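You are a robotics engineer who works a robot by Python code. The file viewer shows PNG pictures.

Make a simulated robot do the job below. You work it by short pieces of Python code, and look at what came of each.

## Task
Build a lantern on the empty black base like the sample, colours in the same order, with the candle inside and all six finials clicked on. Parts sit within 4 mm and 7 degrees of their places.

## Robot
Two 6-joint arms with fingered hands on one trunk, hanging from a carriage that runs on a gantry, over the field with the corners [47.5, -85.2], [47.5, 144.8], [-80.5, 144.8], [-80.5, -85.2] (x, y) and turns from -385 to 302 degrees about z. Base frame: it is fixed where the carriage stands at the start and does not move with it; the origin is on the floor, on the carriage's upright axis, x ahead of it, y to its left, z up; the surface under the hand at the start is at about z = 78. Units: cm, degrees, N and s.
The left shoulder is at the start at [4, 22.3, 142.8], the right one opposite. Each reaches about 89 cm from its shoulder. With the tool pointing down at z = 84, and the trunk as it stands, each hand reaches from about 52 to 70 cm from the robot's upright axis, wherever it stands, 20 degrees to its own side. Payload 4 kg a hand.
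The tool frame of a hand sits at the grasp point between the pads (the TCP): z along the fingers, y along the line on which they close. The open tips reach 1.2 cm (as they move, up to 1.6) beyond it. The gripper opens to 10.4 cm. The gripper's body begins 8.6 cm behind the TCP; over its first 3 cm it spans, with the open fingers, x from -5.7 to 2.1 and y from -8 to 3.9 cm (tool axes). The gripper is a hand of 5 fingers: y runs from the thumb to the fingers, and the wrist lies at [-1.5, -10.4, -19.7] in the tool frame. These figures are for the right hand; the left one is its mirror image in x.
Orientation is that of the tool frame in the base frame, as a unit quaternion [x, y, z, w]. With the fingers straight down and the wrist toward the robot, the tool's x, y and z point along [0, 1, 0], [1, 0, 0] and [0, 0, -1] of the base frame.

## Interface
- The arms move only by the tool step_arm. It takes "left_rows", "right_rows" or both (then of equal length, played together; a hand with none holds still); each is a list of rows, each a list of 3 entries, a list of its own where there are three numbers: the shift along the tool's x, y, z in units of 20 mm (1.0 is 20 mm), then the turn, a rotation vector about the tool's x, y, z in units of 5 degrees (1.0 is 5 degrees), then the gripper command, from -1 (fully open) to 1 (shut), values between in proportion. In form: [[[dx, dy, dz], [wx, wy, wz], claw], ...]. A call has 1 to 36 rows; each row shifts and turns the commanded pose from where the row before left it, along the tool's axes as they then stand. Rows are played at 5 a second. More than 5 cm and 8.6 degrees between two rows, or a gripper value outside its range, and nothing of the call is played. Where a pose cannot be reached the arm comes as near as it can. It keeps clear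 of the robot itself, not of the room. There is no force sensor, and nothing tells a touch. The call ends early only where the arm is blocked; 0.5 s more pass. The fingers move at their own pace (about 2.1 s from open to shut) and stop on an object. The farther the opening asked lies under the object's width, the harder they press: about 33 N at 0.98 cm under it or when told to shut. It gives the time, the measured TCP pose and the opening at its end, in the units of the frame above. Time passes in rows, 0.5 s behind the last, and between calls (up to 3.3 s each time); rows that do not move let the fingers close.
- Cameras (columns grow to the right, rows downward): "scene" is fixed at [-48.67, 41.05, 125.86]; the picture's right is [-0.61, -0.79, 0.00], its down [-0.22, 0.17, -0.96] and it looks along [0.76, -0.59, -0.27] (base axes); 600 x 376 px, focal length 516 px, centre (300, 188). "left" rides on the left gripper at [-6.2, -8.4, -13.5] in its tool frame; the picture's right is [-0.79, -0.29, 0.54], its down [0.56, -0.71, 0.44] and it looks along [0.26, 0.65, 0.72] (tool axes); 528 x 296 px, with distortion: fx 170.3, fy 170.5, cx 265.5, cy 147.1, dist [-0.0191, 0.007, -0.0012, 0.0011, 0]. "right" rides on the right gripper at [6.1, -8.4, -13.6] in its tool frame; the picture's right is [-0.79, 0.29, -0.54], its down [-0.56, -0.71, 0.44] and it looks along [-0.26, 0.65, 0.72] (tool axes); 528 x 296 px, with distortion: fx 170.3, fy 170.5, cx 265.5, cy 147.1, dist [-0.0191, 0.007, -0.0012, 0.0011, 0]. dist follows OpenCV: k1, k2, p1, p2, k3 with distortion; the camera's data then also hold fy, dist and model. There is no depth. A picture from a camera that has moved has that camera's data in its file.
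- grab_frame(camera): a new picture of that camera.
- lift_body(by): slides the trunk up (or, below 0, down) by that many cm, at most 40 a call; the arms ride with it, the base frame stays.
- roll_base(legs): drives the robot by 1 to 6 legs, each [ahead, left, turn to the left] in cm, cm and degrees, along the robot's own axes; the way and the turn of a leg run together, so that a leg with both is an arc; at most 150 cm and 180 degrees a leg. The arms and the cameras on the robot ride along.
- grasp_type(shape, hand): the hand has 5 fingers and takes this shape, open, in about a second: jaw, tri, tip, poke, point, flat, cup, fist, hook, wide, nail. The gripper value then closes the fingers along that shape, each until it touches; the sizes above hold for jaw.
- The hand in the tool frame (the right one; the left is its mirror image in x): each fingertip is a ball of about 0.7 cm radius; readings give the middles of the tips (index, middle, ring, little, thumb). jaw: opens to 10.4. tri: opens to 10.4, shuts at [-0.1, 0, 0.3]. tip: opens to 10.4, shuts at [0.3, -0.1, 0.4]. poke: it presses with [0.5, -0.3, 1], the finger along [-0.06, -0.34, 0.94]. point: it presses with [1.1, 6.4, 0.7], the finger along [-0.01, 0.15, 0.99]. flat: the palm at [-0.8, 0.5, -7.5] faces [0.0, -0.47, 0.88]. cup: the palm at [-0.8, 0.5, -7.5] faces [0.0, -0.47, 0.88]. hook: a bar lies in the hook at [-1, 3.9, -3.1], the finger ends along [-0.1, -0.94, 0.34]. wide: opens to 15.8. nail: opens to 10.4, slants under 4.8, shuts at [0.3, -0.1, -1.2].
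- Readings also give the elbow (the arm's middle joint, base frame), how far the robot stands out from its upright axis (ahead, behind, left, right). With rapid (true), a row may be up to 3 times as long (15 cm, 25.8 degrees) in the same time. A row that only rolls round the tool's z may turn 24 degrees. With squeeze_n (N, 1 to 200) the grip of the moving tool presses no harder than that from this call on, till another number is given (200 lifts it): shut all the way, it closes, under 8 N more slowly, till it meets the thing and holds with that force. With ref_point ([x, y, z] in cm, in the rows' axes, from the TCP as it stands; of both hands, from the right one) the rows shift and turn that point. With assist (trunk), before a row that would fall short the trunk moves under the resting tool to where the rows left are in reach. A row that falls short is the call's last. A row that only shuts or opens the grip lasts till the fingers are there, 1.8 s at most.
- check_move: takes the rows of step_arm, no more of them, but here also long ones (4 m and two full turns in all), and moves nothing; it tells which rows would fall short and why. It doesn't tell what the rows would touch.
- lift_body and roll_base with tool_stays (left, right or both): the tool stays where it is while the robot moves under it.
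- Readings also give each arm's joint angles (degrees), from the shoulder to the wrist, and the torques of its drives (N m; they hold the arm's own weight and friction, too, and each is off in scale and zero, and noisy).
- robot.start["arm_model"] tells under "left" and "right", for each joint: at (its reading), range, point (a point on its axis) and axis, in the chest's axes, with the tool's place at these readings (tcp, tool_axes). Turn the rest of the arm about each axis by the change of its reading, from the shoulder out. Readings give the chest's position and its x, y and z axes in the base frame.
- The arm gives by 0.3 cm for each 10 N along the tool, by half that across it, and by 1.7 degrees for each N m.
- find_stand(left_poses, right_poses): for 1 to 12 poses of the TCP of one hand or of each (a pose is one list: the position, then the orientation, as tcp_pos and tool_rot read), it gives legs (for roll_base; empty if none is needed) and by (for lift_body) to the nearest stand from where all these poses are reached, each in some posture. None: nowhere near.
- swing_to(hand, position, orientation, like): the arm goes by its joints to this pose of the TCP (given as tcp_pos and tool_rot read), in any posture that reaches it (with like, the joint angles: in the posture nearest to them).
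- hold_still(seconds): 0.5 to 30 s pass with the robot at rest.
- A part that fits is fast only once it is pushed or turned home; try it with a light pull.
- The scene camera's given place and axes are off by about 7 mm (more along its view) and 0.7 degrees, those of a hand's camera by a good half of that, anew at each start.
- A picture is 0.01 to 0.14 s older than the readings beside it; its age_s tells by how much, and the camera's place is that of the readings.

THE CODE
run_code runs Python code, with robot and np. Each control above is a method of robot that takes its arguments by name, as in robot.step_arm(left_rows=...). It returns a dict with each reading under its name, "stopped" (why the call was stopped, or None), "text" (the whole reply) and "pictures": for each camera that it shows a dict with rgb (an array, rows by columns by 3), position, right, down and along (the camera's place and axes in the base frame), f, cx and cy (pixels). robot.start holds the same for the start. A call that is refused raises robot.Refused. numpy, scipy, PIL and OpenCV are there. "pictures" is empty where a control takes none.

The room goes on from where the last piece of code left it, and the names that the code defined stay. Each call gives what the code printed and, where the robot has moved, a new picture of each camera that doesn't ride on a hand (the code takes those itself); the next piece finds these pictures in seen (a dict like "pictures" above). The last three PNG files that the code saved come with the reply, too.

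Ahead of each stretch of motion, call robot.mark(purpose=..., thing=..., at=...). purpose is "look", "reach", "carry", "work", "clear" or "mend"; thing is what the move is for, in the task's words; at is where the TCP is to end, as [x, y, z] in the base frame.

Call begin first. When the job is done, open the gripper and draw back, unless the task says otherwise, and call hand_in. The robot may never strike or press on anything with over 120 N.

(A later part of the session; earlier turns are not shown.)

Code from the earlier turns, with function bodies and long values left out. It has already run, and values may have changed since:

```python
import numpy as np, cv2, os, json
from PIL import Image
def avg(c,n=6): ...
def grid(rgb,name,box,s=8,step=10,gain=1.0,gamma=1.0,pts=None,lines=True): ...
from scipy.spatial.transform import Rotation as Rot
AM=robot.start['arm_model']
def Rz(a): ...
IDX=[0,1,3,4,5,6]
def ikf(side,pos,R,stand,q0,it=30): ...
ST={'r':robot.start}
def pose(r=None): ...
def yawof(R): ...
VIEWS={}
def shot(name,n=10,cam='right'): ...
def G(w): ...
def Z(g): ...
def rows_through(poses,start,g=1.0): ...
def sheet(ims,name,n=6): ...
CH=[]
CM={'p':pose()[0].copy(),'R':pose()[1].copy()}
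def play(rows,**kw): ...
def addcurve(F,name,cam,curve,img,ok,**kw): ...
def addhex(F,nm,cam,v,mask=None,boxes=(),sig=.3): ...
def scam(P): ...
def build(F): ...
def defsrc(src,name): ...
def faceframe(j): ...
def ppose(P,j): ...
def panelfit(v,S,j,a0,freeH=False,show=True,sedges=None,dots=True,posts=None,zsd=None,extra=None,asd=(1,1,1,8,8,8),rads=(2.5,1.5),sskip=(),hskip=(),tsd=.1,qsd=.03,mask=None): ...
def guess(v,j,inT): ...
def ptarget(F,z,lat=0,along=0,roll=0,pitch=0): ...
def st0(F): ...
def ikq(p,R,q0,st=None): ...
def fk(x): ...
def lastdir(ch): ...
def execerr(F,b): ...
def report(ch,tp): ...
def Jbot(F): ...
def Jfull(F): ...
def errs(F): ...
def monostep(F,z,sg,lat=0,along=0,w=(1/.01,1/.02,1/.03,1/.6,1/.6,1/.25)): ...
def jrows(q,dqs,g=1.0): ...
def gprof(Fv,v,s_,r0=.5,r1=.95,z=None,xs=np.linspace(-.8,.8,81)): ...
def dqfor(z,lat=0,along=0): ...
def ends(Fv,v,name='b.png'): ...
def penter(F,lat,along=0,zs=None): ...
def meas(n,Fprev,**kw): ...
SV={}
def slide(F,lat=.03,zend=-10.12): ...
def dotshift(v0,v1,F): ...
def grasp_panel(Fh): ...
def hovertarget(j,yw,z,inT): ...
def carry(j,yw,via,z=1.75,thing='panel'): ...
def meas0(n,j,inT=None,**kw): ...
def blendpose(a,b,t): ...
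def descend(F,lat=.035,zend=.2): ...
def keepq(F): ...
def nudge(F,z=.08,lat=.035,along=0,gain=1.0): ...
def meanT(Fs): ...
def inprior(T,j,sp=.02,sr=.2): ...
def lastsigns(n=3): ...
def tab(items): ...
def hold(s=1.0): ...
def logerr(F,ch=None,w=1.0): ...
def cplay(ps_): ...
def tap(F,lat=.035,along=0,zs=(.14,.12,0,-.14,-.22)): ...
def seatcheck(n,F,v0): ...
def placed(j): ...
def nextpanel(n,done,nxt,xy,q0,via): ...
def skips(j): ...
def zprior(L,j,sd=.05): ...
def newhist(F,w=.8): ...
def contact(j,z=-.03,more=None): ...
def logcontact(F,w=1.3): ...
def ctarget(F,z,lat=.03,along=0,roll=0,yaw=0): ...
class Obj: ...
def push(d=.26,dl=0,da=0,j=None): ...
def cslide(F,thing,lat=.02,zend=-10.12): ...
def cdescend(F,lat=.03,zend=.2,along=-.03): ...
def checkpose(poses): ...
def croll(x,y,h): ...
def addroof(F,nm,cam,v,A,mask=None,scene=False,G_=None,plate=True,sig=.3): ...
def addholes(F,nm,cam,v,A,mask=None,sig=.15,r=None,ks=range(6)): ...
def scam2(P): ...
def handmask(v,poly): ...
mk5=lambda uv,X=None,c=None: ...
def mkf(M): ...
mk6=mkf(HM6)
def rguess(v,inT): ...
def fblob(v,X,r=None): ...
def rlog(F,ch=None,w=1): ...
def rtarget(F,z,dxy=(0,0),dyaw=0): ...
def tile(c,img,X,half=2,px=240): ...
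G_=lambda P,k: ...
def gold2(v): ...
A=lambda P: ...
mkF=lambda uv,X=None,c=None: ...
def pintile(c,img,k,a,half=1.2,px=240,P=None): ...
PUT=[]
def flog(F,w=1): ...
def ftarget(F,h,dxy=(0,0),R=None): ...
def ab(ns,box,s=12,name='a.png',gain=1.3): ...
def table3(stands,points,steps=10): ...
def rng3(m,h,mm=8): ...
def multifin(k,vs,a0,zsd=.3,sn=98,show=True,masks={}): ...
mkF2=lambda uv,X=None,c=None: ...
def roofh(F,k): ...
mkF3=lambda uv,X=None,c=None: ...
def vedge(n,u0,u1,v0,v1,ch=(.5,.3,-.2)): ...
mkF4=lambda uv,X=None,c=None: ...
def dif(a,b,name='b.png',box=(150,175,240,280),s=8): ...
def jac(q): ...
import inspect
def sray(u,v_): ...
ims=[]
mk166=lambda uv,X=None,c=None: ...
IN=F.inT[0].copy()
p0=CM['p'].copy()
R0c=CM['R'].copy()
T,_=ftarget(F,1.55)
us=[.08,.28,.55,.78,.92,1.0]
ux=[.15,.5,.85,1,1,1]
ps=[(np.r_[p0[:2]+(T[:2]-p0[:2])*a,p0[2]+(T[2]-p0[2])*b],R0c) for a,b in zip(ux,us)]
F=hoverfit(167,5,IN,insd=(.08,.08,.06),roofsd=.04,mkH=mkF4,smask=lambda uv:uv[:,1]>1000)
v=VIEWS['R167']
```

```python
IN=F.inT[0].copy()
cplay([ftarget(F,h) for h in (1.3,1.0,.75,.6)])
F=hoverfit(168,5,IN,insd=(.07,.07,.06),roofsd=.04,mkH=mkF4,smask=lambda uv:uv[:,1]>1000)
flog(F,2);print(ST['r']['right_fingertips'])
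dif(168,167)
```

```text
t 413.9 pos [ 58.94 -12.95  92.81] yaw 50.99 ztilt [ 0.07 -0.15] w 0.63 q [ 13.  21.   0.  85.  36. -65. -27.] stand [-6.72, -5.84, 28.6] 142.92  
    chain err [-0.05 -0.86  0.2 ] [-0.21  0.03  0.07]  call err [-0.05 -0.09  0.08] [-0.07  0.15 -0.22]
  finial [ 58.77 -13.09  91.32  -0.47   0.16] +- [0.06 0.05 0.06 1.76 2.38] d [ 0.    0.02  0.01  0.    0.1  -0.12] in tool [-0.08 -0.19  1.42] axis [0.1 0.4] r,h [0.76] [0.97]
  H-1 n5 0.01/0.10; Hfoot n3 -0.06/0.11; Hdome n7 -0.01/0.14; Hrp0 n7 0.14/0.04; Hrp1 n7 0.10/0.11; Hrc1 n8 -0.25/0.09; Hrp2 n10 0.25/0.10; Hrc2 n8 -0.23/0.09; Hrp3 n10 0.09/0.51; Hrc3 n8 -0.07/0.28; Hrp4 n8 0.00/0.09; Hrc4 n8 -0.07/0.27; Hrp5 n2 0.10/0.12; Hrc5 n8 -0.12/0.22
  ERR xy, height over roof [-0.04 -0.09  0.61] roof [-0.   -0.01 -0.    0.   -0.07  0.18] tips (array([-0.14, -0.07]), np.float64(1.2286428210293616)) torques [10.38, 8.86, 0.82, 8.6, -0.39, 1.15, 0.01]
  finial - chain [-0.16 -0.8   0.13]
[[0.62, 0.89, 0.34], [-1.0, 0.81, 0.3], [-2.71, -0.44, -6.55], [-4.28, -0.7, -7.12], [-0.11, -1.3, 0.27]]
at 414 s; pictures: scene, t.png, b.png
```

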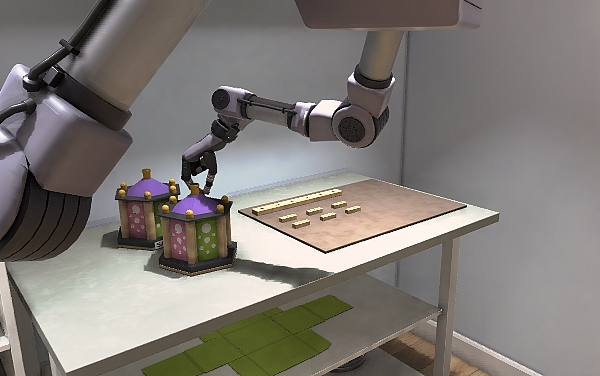

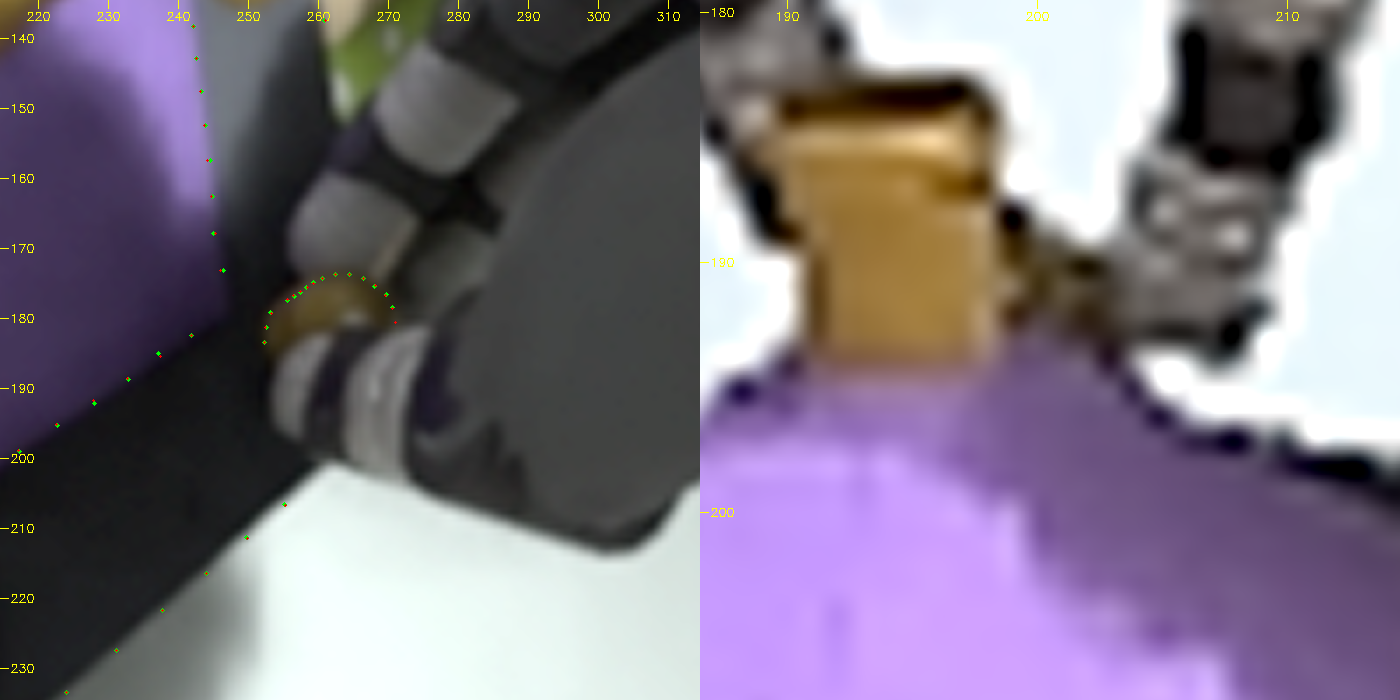

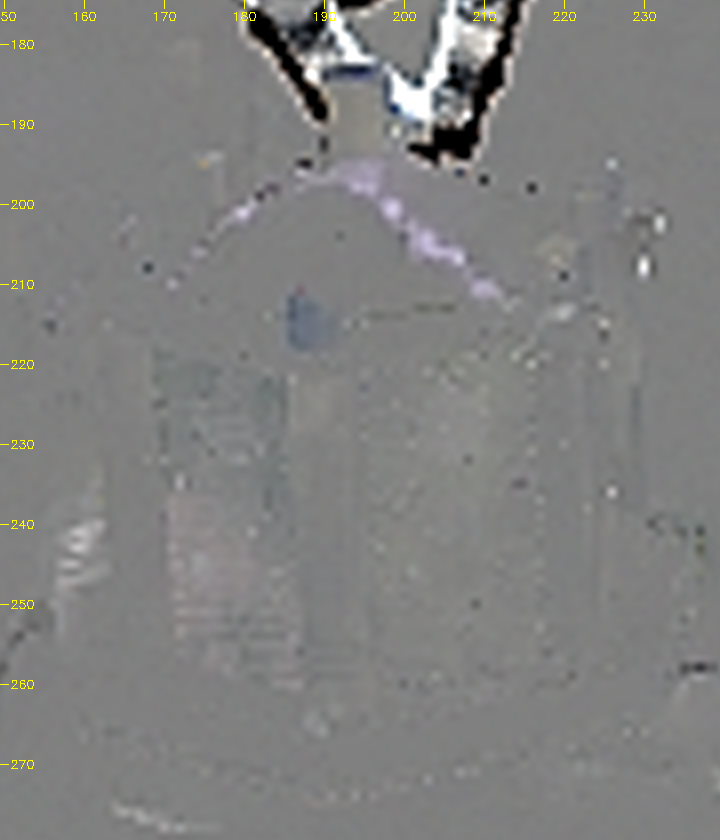

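```python
for i,c in enumerate(CH):
    if c['p1'][2]<93.2 and c['p1'][2]>91 and c['r']['t']>270:
        e=c['p1']-c['Cp'];print(i,round(c['r']['t']),c['p1'].round(2),'cmd',c['Cp'].round(2),'err',e.round(2),round(yawof(c['R1'])),np.degrees(Rot.from_matrix(c['R1']@c['CR'].T).as_rotvec()).round(1),np.round(c['r']['right_joint torques'],1),c['r']['right_width'])
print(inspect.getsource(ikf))
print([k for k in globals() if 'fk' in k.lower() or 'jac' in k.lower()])
```

```text
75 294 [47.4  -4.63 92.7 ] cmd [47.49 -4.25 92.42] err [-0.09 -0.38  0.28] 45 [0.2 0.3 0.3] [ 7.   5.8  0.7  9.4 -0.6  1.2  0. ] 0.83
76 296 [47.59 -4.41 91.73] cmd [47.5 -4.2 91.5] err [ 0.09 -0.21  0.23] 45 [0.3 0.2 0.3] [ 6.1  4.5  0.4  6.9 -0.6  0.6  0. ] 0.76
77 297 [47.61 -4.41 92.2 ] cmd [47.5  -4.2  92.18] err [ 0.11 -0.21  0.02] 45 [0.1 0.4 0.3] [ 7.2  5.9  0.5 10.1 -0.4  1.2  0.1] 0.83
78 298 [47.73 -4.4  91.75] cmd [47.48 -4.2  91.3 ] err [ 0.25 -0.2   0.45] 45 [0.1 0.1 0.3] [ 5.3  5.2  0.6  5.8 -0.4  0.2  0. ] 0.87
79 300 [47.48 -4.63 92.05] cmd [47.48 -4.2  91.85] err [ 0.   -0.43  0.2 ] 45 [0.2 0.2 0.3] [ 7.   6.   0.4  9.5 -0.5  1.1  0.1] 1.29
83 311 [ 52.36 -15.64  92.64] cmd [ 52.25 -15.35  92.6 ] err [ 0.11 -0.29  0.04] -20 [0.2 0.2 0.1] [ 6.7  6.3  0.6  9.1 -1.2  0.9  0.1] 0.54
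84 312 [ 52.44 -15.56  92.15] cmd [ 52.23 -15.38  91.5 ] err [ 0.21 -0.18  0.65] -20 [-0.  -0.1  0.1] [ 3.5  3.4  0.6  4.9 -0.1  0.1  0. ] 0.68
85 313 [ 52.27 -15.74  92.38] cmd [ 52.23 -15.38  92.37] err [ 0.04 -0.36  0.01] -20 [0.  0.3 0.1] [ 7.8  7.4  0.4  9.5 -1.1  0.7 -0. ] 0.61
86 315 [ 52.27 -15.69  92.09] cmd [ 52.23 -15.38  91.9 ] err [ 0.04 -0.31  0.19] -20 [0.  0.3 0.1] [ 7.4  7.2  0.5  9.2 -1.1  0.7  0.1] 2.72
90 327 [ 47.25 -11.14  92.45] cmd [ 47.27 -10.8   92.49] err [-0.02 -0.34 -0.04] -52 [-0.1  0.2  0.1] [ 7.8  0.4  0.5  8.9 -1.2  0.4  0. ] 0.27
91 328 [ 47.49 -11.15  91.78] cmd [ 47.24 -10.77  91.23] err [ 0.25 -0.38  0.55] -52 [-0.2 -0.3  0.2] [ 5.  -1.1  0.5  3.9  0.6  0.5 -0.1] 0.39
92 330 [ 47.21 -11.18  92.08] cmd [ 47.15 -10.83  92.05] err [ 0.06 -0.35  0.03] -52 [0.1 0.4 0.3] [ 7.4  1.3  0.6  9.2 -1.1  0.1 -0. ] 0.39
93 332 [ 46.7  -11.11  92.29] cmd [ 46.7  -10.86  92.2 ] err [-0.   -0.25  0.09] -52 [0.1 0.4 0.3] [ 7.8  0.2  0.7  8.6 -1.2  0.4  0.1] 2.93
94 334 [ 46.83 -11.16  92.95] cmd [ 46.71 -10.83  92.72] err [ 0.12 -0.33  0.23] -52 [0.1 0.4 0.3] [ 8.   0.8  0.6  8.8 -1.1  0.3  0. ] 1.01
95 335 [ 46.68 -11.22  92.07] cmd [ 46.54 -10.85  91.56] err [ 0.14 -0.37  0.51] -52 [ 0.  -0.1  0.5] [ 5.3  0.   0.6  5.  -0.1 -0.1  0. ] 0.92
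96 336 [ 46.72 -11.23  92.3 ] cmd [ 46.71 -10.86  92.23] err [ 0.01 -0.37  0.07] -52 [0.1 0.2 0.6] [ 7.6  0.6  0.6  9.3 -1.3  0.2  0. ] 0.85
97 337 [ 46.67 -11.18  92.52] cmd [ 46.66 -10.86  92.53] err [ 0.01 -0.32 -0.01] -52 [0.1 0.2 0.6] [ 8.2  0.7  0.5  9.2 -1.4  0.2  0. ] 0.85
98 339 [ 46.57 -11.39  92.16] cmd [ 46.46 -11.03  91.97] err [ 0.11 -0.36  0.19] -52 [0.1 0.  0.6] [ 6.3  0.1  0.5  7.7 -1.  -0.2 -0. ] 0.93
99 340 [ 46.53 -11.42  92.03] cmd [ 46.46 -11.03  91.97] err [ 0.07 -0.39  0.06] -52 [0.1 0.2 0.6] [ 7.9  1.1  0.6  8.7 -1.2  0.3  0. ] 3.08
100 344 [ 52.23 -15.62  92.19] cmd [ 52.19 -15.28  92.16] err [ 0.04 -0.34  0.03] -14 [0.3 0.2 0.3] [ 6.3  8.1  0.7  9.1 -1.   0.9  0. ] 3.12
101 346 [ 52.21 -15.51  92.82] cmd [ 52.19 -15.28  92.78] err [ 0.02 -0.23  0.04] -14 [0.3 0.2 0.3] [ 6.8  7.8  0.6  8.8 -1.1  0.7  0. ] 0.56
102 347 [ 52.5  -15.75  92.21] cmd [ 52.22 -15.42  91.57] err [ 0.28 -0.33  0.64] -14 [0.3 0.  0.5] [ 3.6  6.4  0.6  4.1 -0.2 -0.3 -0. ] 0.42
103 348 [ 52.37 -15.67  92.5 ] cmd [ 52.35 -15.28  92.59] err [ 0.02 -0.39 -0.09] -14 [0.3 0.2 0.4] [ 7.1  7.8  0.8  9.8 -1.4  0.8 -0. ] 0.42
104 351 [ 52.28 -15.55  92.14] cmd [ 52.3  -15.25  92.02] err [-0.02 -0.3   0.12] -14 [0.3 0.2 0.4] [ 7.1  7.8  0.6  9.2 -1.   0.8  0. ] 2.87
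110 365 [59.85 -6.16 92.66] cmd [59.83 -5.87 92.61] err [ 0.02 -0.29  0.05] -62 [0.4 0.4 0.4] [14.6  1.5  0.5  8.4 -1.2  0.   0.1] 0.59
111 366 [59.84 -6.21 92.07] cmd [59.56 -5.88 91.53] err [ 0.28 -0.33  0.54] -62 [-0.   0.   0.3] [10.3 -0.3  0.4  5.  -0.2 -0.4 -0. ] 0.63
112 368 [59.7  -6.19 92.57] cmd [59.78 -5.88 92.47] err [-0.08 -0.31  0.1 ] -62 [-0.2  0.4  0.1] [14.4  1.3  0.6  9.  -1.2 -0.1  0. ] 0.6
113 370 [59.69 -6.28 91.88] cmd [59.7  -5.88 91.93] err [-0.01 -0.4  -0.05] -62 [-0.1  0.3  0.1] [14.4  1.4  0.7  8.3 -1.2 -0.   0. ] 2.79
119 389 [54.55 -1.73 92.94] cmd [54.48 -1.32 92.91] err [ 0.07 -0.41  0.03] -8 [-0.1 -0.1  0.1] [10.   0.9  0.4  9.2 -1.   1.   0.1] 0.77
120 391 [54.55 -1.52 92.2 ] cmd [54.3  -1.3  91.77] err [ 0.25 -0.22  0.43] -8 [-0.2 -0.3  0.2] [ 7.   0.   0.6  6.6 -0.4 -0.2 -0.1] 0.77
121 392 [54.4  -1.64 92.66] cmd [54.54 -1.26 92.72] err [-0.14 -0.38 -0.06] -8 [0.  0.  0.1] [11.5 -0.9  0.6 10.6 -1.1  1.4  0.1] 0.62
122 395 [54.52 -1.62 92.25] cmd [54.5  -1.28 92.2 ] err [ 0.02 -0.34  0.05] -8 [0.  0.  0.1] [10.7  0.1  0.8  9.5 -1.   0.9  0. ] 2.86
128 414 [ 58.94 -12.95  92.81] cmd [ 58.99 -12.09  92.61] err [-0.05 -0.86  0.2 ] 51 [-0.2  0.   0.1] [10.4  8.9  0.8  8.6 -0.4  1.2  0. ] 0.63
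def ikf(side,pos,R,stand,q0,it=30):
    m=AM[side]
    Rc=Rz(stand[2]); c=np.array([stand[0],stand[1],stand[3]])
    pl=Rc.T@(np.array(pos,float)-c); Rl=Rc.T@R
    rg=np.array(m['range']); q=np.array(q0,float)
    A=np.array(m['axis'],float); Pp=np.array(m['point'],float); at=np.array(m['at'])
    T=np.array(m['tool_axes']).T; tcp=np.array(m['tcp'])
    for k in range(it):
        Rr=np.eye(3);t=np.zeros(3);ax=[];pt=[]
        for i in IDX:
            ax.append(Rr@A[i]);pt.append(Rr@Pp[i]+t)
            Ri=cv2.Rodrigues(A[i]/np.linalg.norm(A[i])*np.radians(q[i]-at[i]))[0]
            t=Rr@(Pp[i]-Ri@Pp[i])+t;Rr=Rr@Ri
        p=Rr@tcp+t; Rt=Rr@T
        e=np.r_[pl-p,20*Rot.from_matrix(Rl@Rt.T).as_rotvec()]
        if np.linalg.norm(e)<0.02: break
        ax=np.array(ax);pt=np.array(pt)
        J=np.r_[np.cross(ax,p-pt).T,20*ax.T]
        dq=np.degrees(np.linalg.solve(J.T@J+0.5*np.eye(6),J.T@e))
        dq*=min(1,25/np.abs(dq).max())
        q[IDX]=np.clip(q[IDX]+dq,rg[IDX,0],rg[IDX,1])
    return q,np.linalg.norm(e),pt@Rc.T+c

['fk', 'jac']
at 414 s; pictures: none, as the robot has not moved
```

```python
def Jac(q,h):
    m=AM['right'];A=np.array(m['axis'],float);Pp=np.array(m['point'],float);at_=np.array(m['at']);tcp=np.array(m['tcp'])
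    Rr=np.eye(3);t=np.zeros(3);ax=[];pt=[]
    for i in IDX:
        ax.append(Rr@A[i]);pt.append(Rr@Pp[i]+t)
        Ri=cv2.Rodrigues(A[i]/np.linalg.norm(A[i])*np.radians(q[i]-at_[i]))[0];t=Rr@(Pp[i]-Ri@Pp[i])+t;Rr=Rr@Ri
    p=Rr@tcp+t;ax=np.array(ax);pt=np.array(pt);Rc=Rz(h)
    return Rc@np.cross(ax,p-pt).T,Rc@ax.T
for i in (78,84,95,102,111,120,128):
    c=CH[i];Jv,Jw=Jac(np.array(c['r']['right_joint angles']),c['r']['robot x, y, heading'][2])
    out=[]
    for kw in (1,3):
        C=Jv@np.diag([1,1,1,kw,kw,kw])@Jv.T;d=C[:,2];out.append((d/d[2]).round(2)[:2])
    print(i,round(yawof(c['R1'])),out,'torque per 10N up',(Jv[2]*.1).round(2))
```

```text
78 45 [array([0.76, 0.37]), array([0.82, 0.38])] torque per 10N up [ 4.33  0.77  4.01 -0.19  0.98  0.09]
84 -20 [array([0.8 , 0.16]), array([0.82, 0.1 ])] torque per 10N up [ 4.24  1.98  3.82 -1.24  0.74  0.09]
95 -52 [array([0.88, 0.1 ]), array([ 0.86, -0.02])] torque per 10N up [ 3.94  1.32  3.4  -1.5   0.32  0.09]
102 -14 [array([0.8 , 0.19]), array([0.83, 0.13])] torque per 10N up [ 4.23  1.98  3.86 -1.16  0.81  0.09]
111 -62 [array([0.83, 0.13]), array([0.81, 0.04])] torque per 10N up [ 5.32  1.26  3.22 -1.52  0.03  0.09]
120 -8 [array([0.75, 0.21]), array([0.79, 0.17])] torque per 10N up [ 5.1   0.8   4.02 -1.07  0.88  0.09]
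128 51 [array([0.75, 0.29]), array([0.8 , 0.31])] torque per 10N up [ 5.04  1.44  3.77 -0.03  0.88  0.09]
at 414 s; pictures: none, as the robot has not moved
```

```python
gv=(.42,.16);dx=(.02,.03)
press(F,give=gv,depth=.58,dxy=dx)
Rx=state(169,F,skip=('Sp0','Sp5'))
dif(169,167)
v=VIEWS['R169'];grid(np.clip(v['rgb']*2.0,0,255).astype(np.uint8),'a.png',(215,135,315,235),9,lines=False)
```

```text
t 415.2 pos [ 59.02 -12.77  92.  ] yaw 51.21 ztilt [0.51 0.06] w 0.68 q [ 13.  20.   0.  84.  36. -64. -28.] stand [-6.72, -5.84, 28.6] 142.93  
    chain err [ 0.23 -0.66  0.57] [ 0.   -0.41  0.29]  call err [0.28 0.2  0.37] [ 0.21 -0.44  0.22]
[[0.62, 0.89, 0.34], [-1.0, 0.81, 0.3], [-2.71, -0.44, -6.55], [-4.28, -0.7, -7.12], [-0.11, -1.3, 0.27]] [5.89, 6.84, 0.63, 4.77, -0.4, -0.12, 0.03]
  roof [53.42 -8.65 90.72  0.15  0.17 22.11] in tool [ 6.88 -0.23  1.33] axis [-0.49  0.32]
  hole [ 58.93 -12.94  90.7 ] finial [ 58.87 -12.98  90.66]
at 415 s; pictures: scene, b.png, a.png
```

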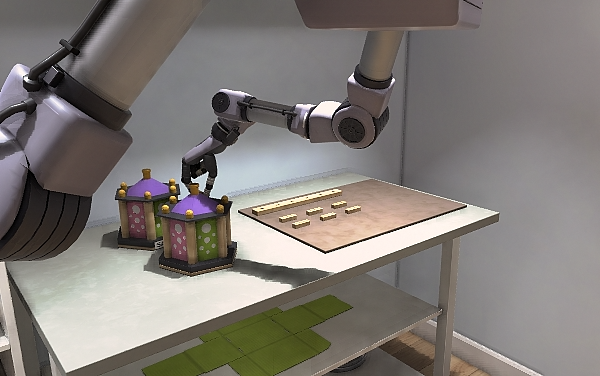

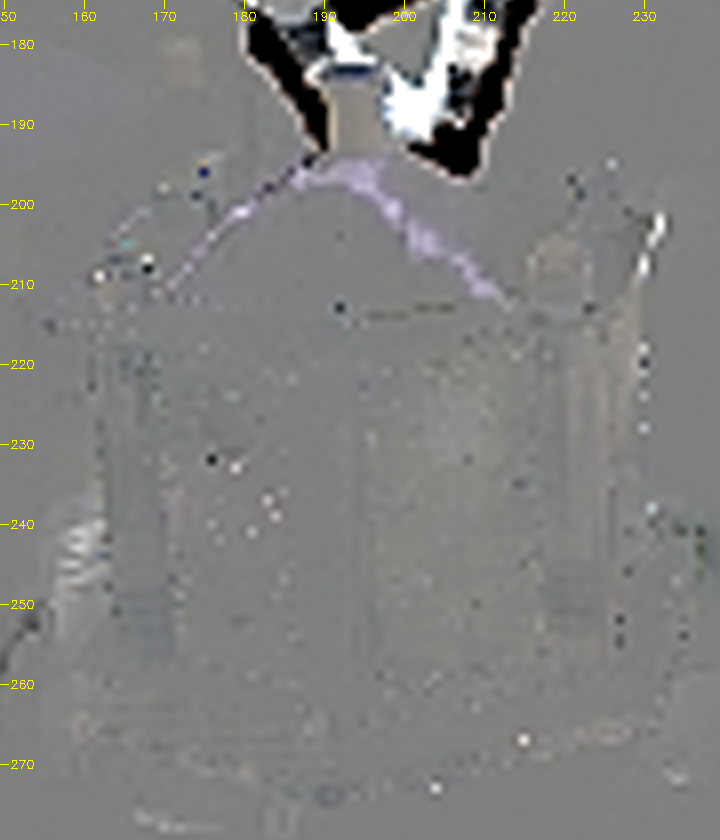

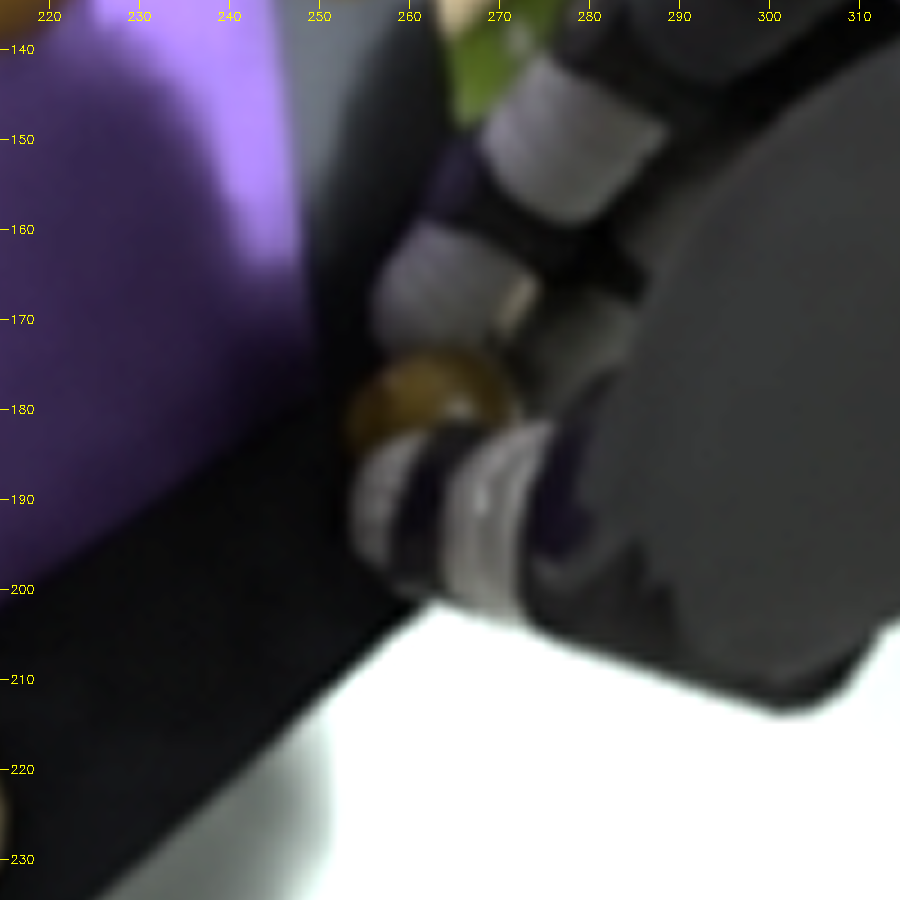

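```python
pull(F,dxy=(.06,.04),give=gv,h=.42)
Rx=state(170,F,skip=('Sp0','Sp5'))
dif(170,167)
v=VIEWS['R170'];grid(np.clip(v['rgb']*2.0,0,255).astype(np.uint8),'a.png',(215,135,315,235),9,lines=False)
```

```text
t 416.2 pos [ 58.97 -12.59  92.42] yaw 51.10 ztilt [ 0.11 -0.04] w 0.67 q [ 14.  20.   0.  85.  36. -65. -27.] stand [-6.72, -5.84, 28.6] 142.91  
    chain err [-0.1  -0.58 -0.01] [-0.1  -0.    0.18]  call err [-0.33  0.08 -0.58] [-0.1   0.4  -0.11]
[[0.62, 0.89, 0.34], [-0.97, 0.83, 0.4], [-2.71, -0.44, -6.55], [-4.28, -0.7, -7.12], [-0.11, -1.3, 0.27]] [11.48, 9.6, 0.65, 9.99, -0.51, 1.33, 0.08]
  roof [53.41 -8.59 90.86 -0.49 -0.13 22.23] in tool [ 6.87 -0.23  1.6 ] axis [0.53 0.36]
  hole [ 58.93 -12.87  90.91] finial [ 58.84 -12.91  91.04]
at 416 s; pictures: scene, b.png, a.png
```

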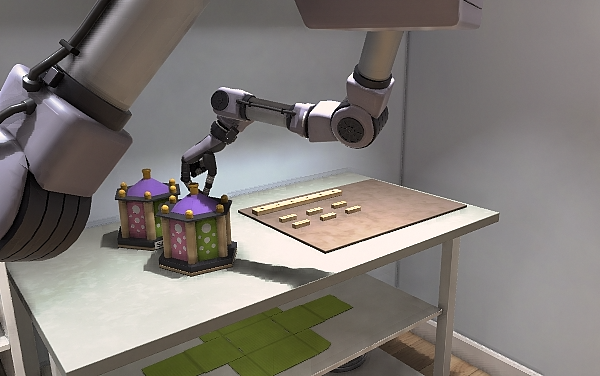

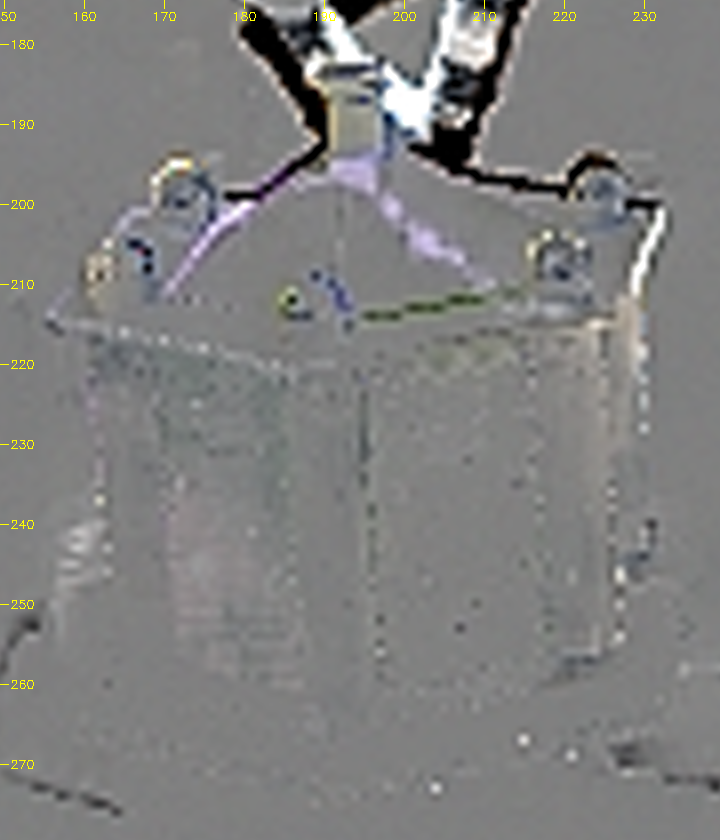

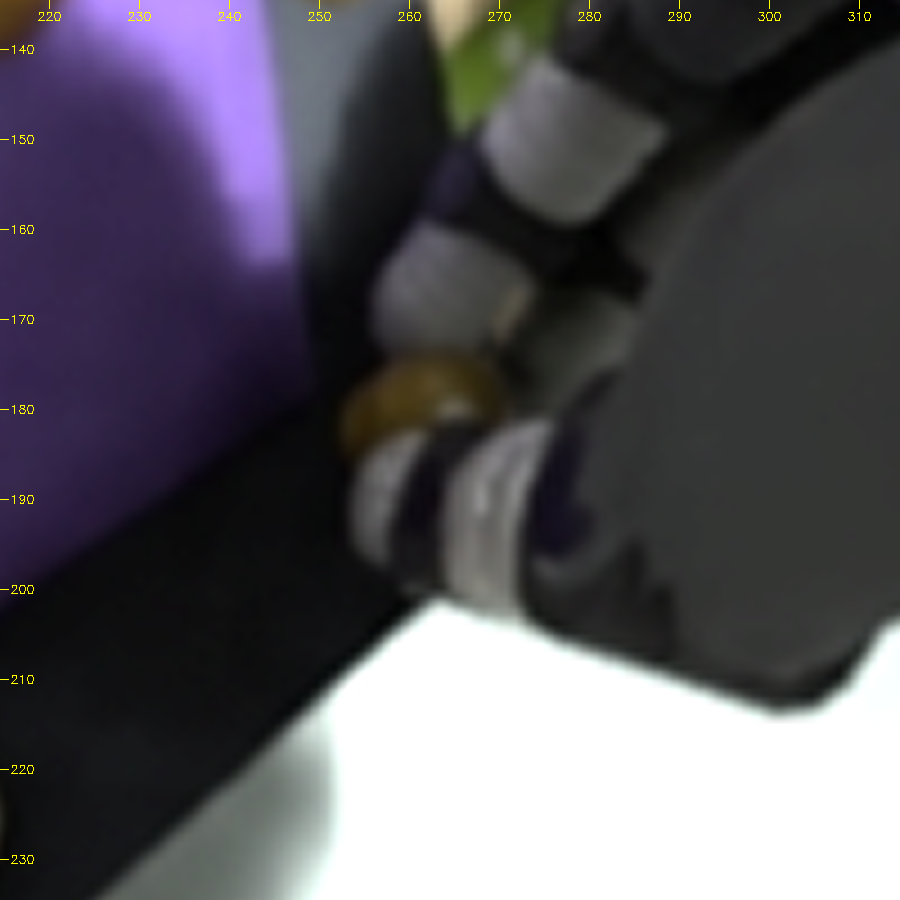

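```python
SV[170]=avg('scene',40)
ims=[]
for box in [(214,232,238,264),(156,246,198,270)]:
    for n in (169,170):
        grid(np.clip(SV[n]['rgb']*1.2,0,255).astype(np.uint8),'a.png',box,20 if box[0]>200 else 22,lines=False);ims.append(np.array(Image.open('a.png')))
sheet(ims[:2],'a.png',2)
dif(170,169,'b.png',(150,185,240,275),12)
ims=[]
for n in (169,170):
    grid(np.clip(SV[n]['rgb']*1.3,0,255).astype(np.uint8),'t.png',(212,190,238,226),24,lines=False);ims.append(np.array(Image.open('t.png')))
sheet(ims,'t.png',2)
```

```text
at 416 s; pictures: a.png, b.png, t.png
```

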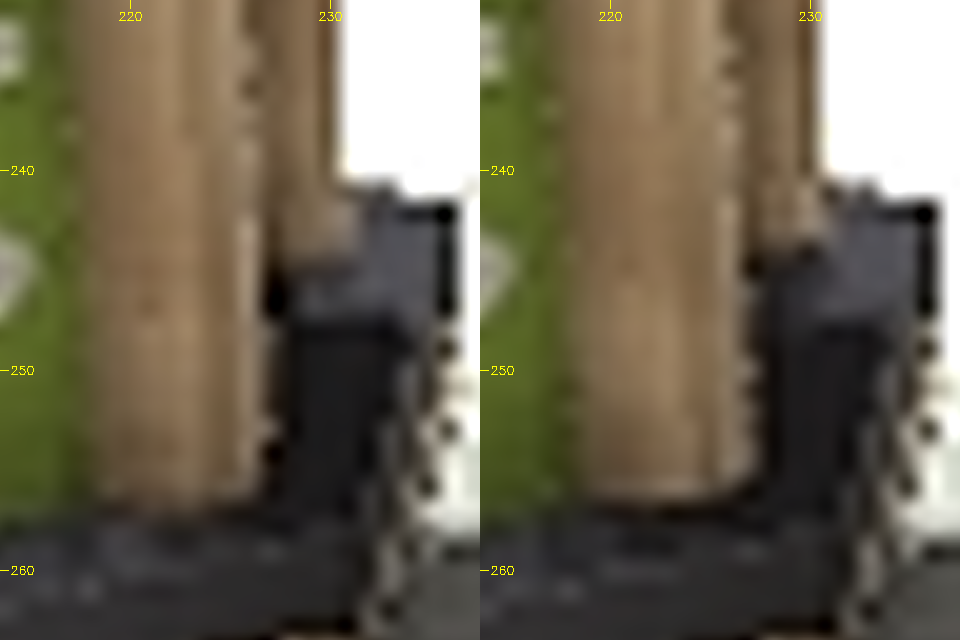

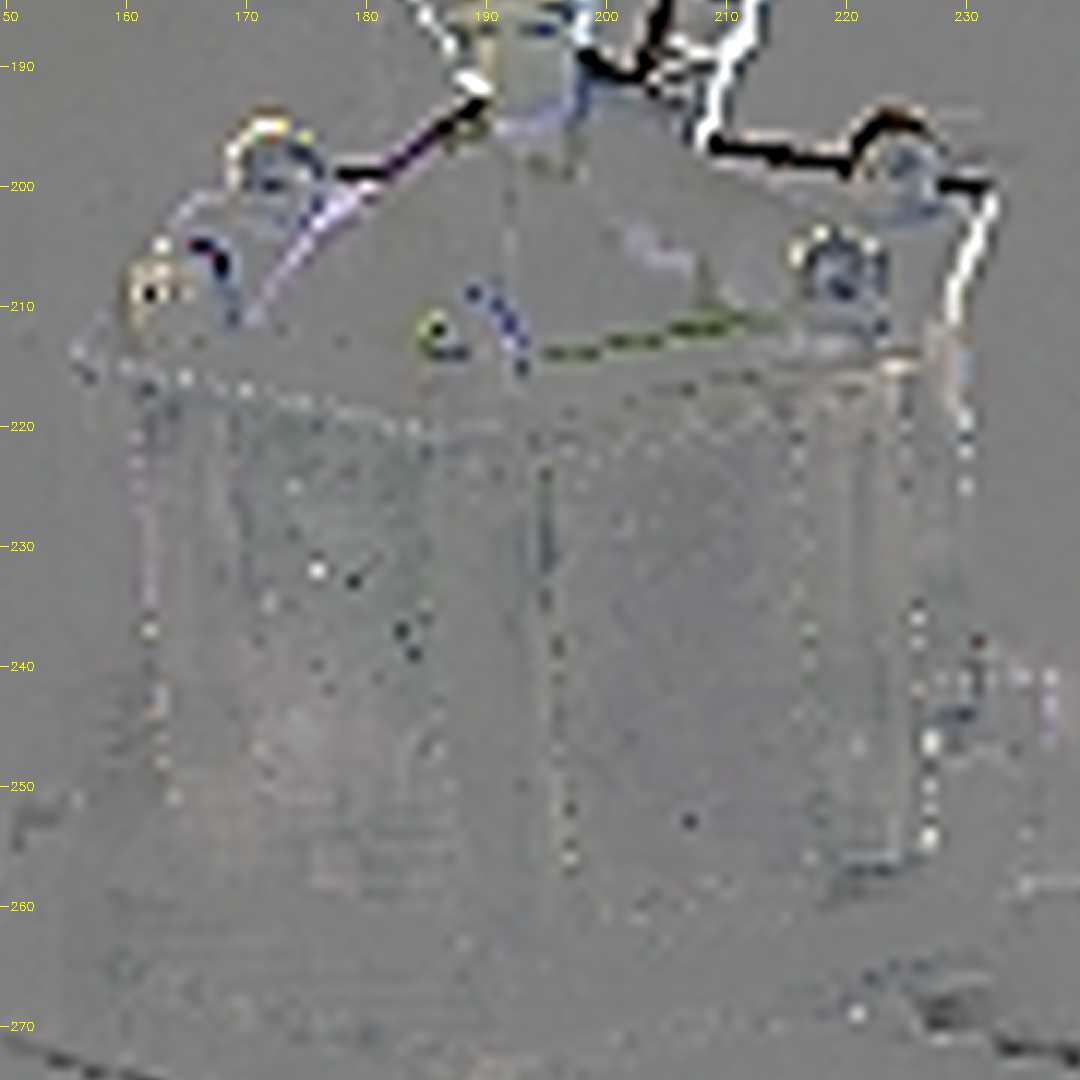

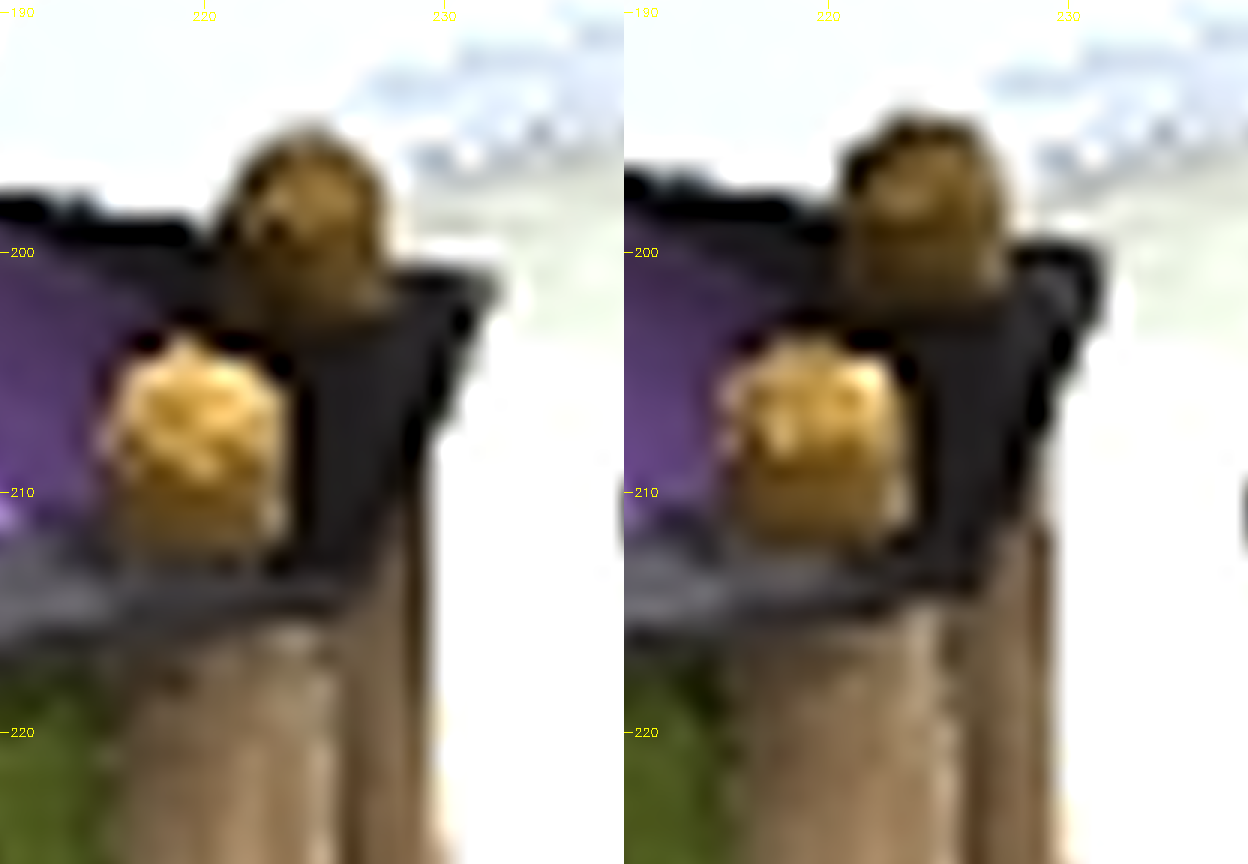

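```python
robot.mark(purpose='work',thing='finial',at=list(map(float,ftarget(F,0)[0])))
dd=np.array([-.01,-.07])
play(rows_through([ftarget(F,h,dd+np.array(gv)*min(h,0)) for h in (.2,0,-.12,-.15)],(CM['p'].copy(),CM['R'].copy()))+[Z(G(2.8))])
print(ST['r']['right_fingertips'],ST['r']['right_joint torques'])
PUT.append(5)
Rx=state(171,F,skip=('Sp0','Sp5'),mask=mk6)
dif(171,167)
v=VIEWS['R171'];grid(np.clip(v['rgb']*2.0,0,255).astype(np.uint8),'a.png',(215,135,315,235),9,lines=False)
```

```text
t 418.6 pos [ 58.81 -12.95  92.01] yaw 51.21 ztilt [ 0.11 -0.04] w 2.83 q [ 13.  20.   0.  84.  36. -64. -28.] stand [-6.72, -5.84, 28.6] 142.92  
    chain err [-0.13 -0.81  0.15] [-0.1  -0.    0.29]  call err [-0.03 -0.22  0.16] [-0.    0.    0.11]
[[0.64, 2.13, 0.47], [-1.05, 2.1, 0.27], [-2.52, -0.75, -5.59], [-4.24, -0.98, -6.22], [0.03, -2.26, 0.29]] [10.25, 9.26, 0.58, 8.98, -0.43, 0.98, 0.05]
  roof [53.4  -8.72 90.72  0.23  0.25 21.71] in tool [ 6.87 -0.14  1.24] axis [-0.33 -0.03]
  hole [ 58.88 -13.04  90.68] finial [ 58.78 -13.11  90.55]
at 419 s; pictures: scene, b.png, a.png
```

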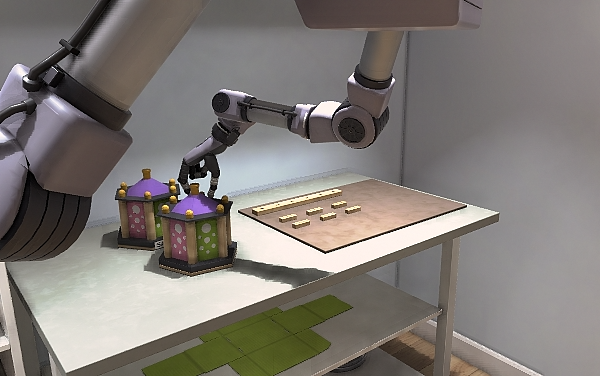

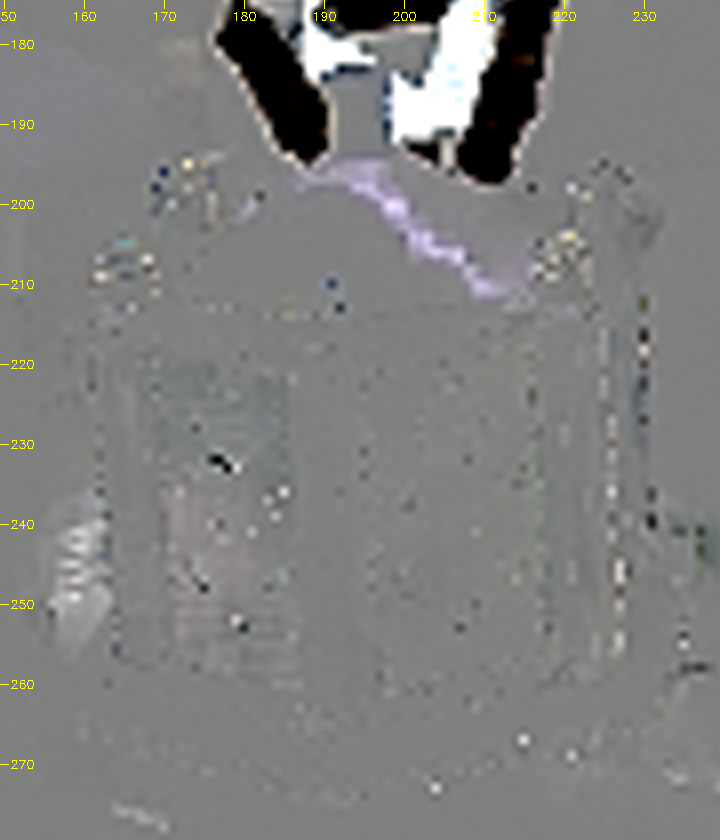

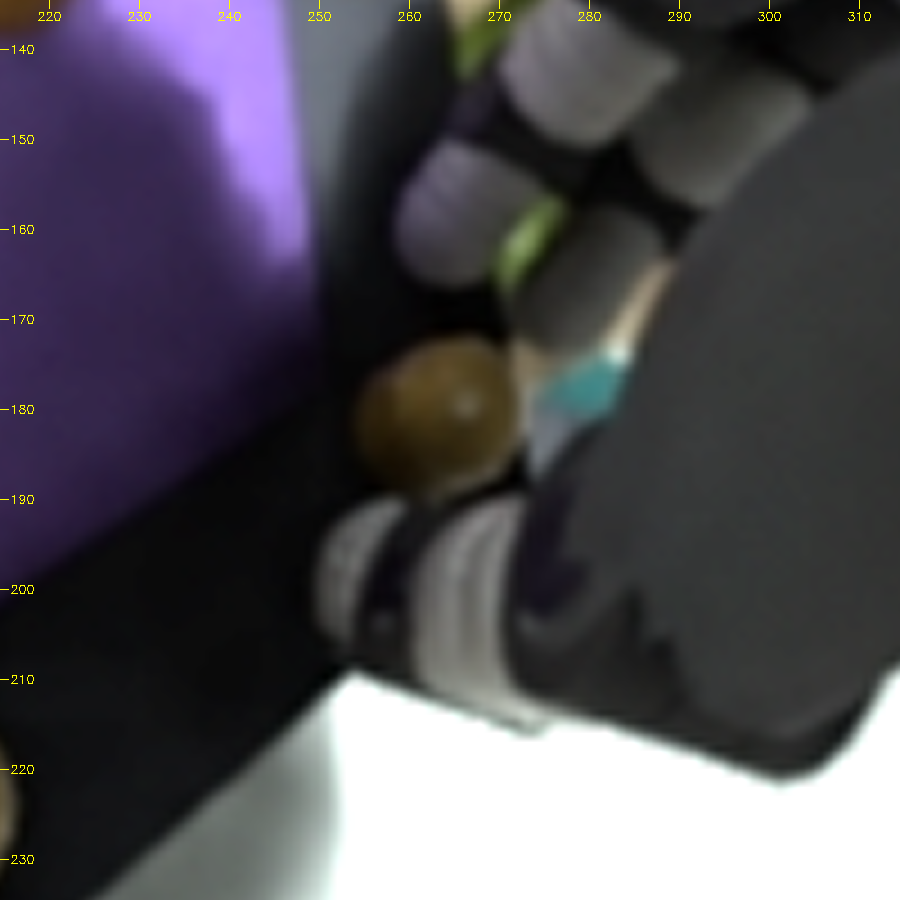

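```python
dif(160,158,'a.png',(150,185,240,275),11)
dif(149,147,'b.png',(150,185,240,275),11)
dif(159,158,'t.png',(150,185,240,275),11)
```

```text
at 419 s; pictures: a.png, b.png, t.png
```

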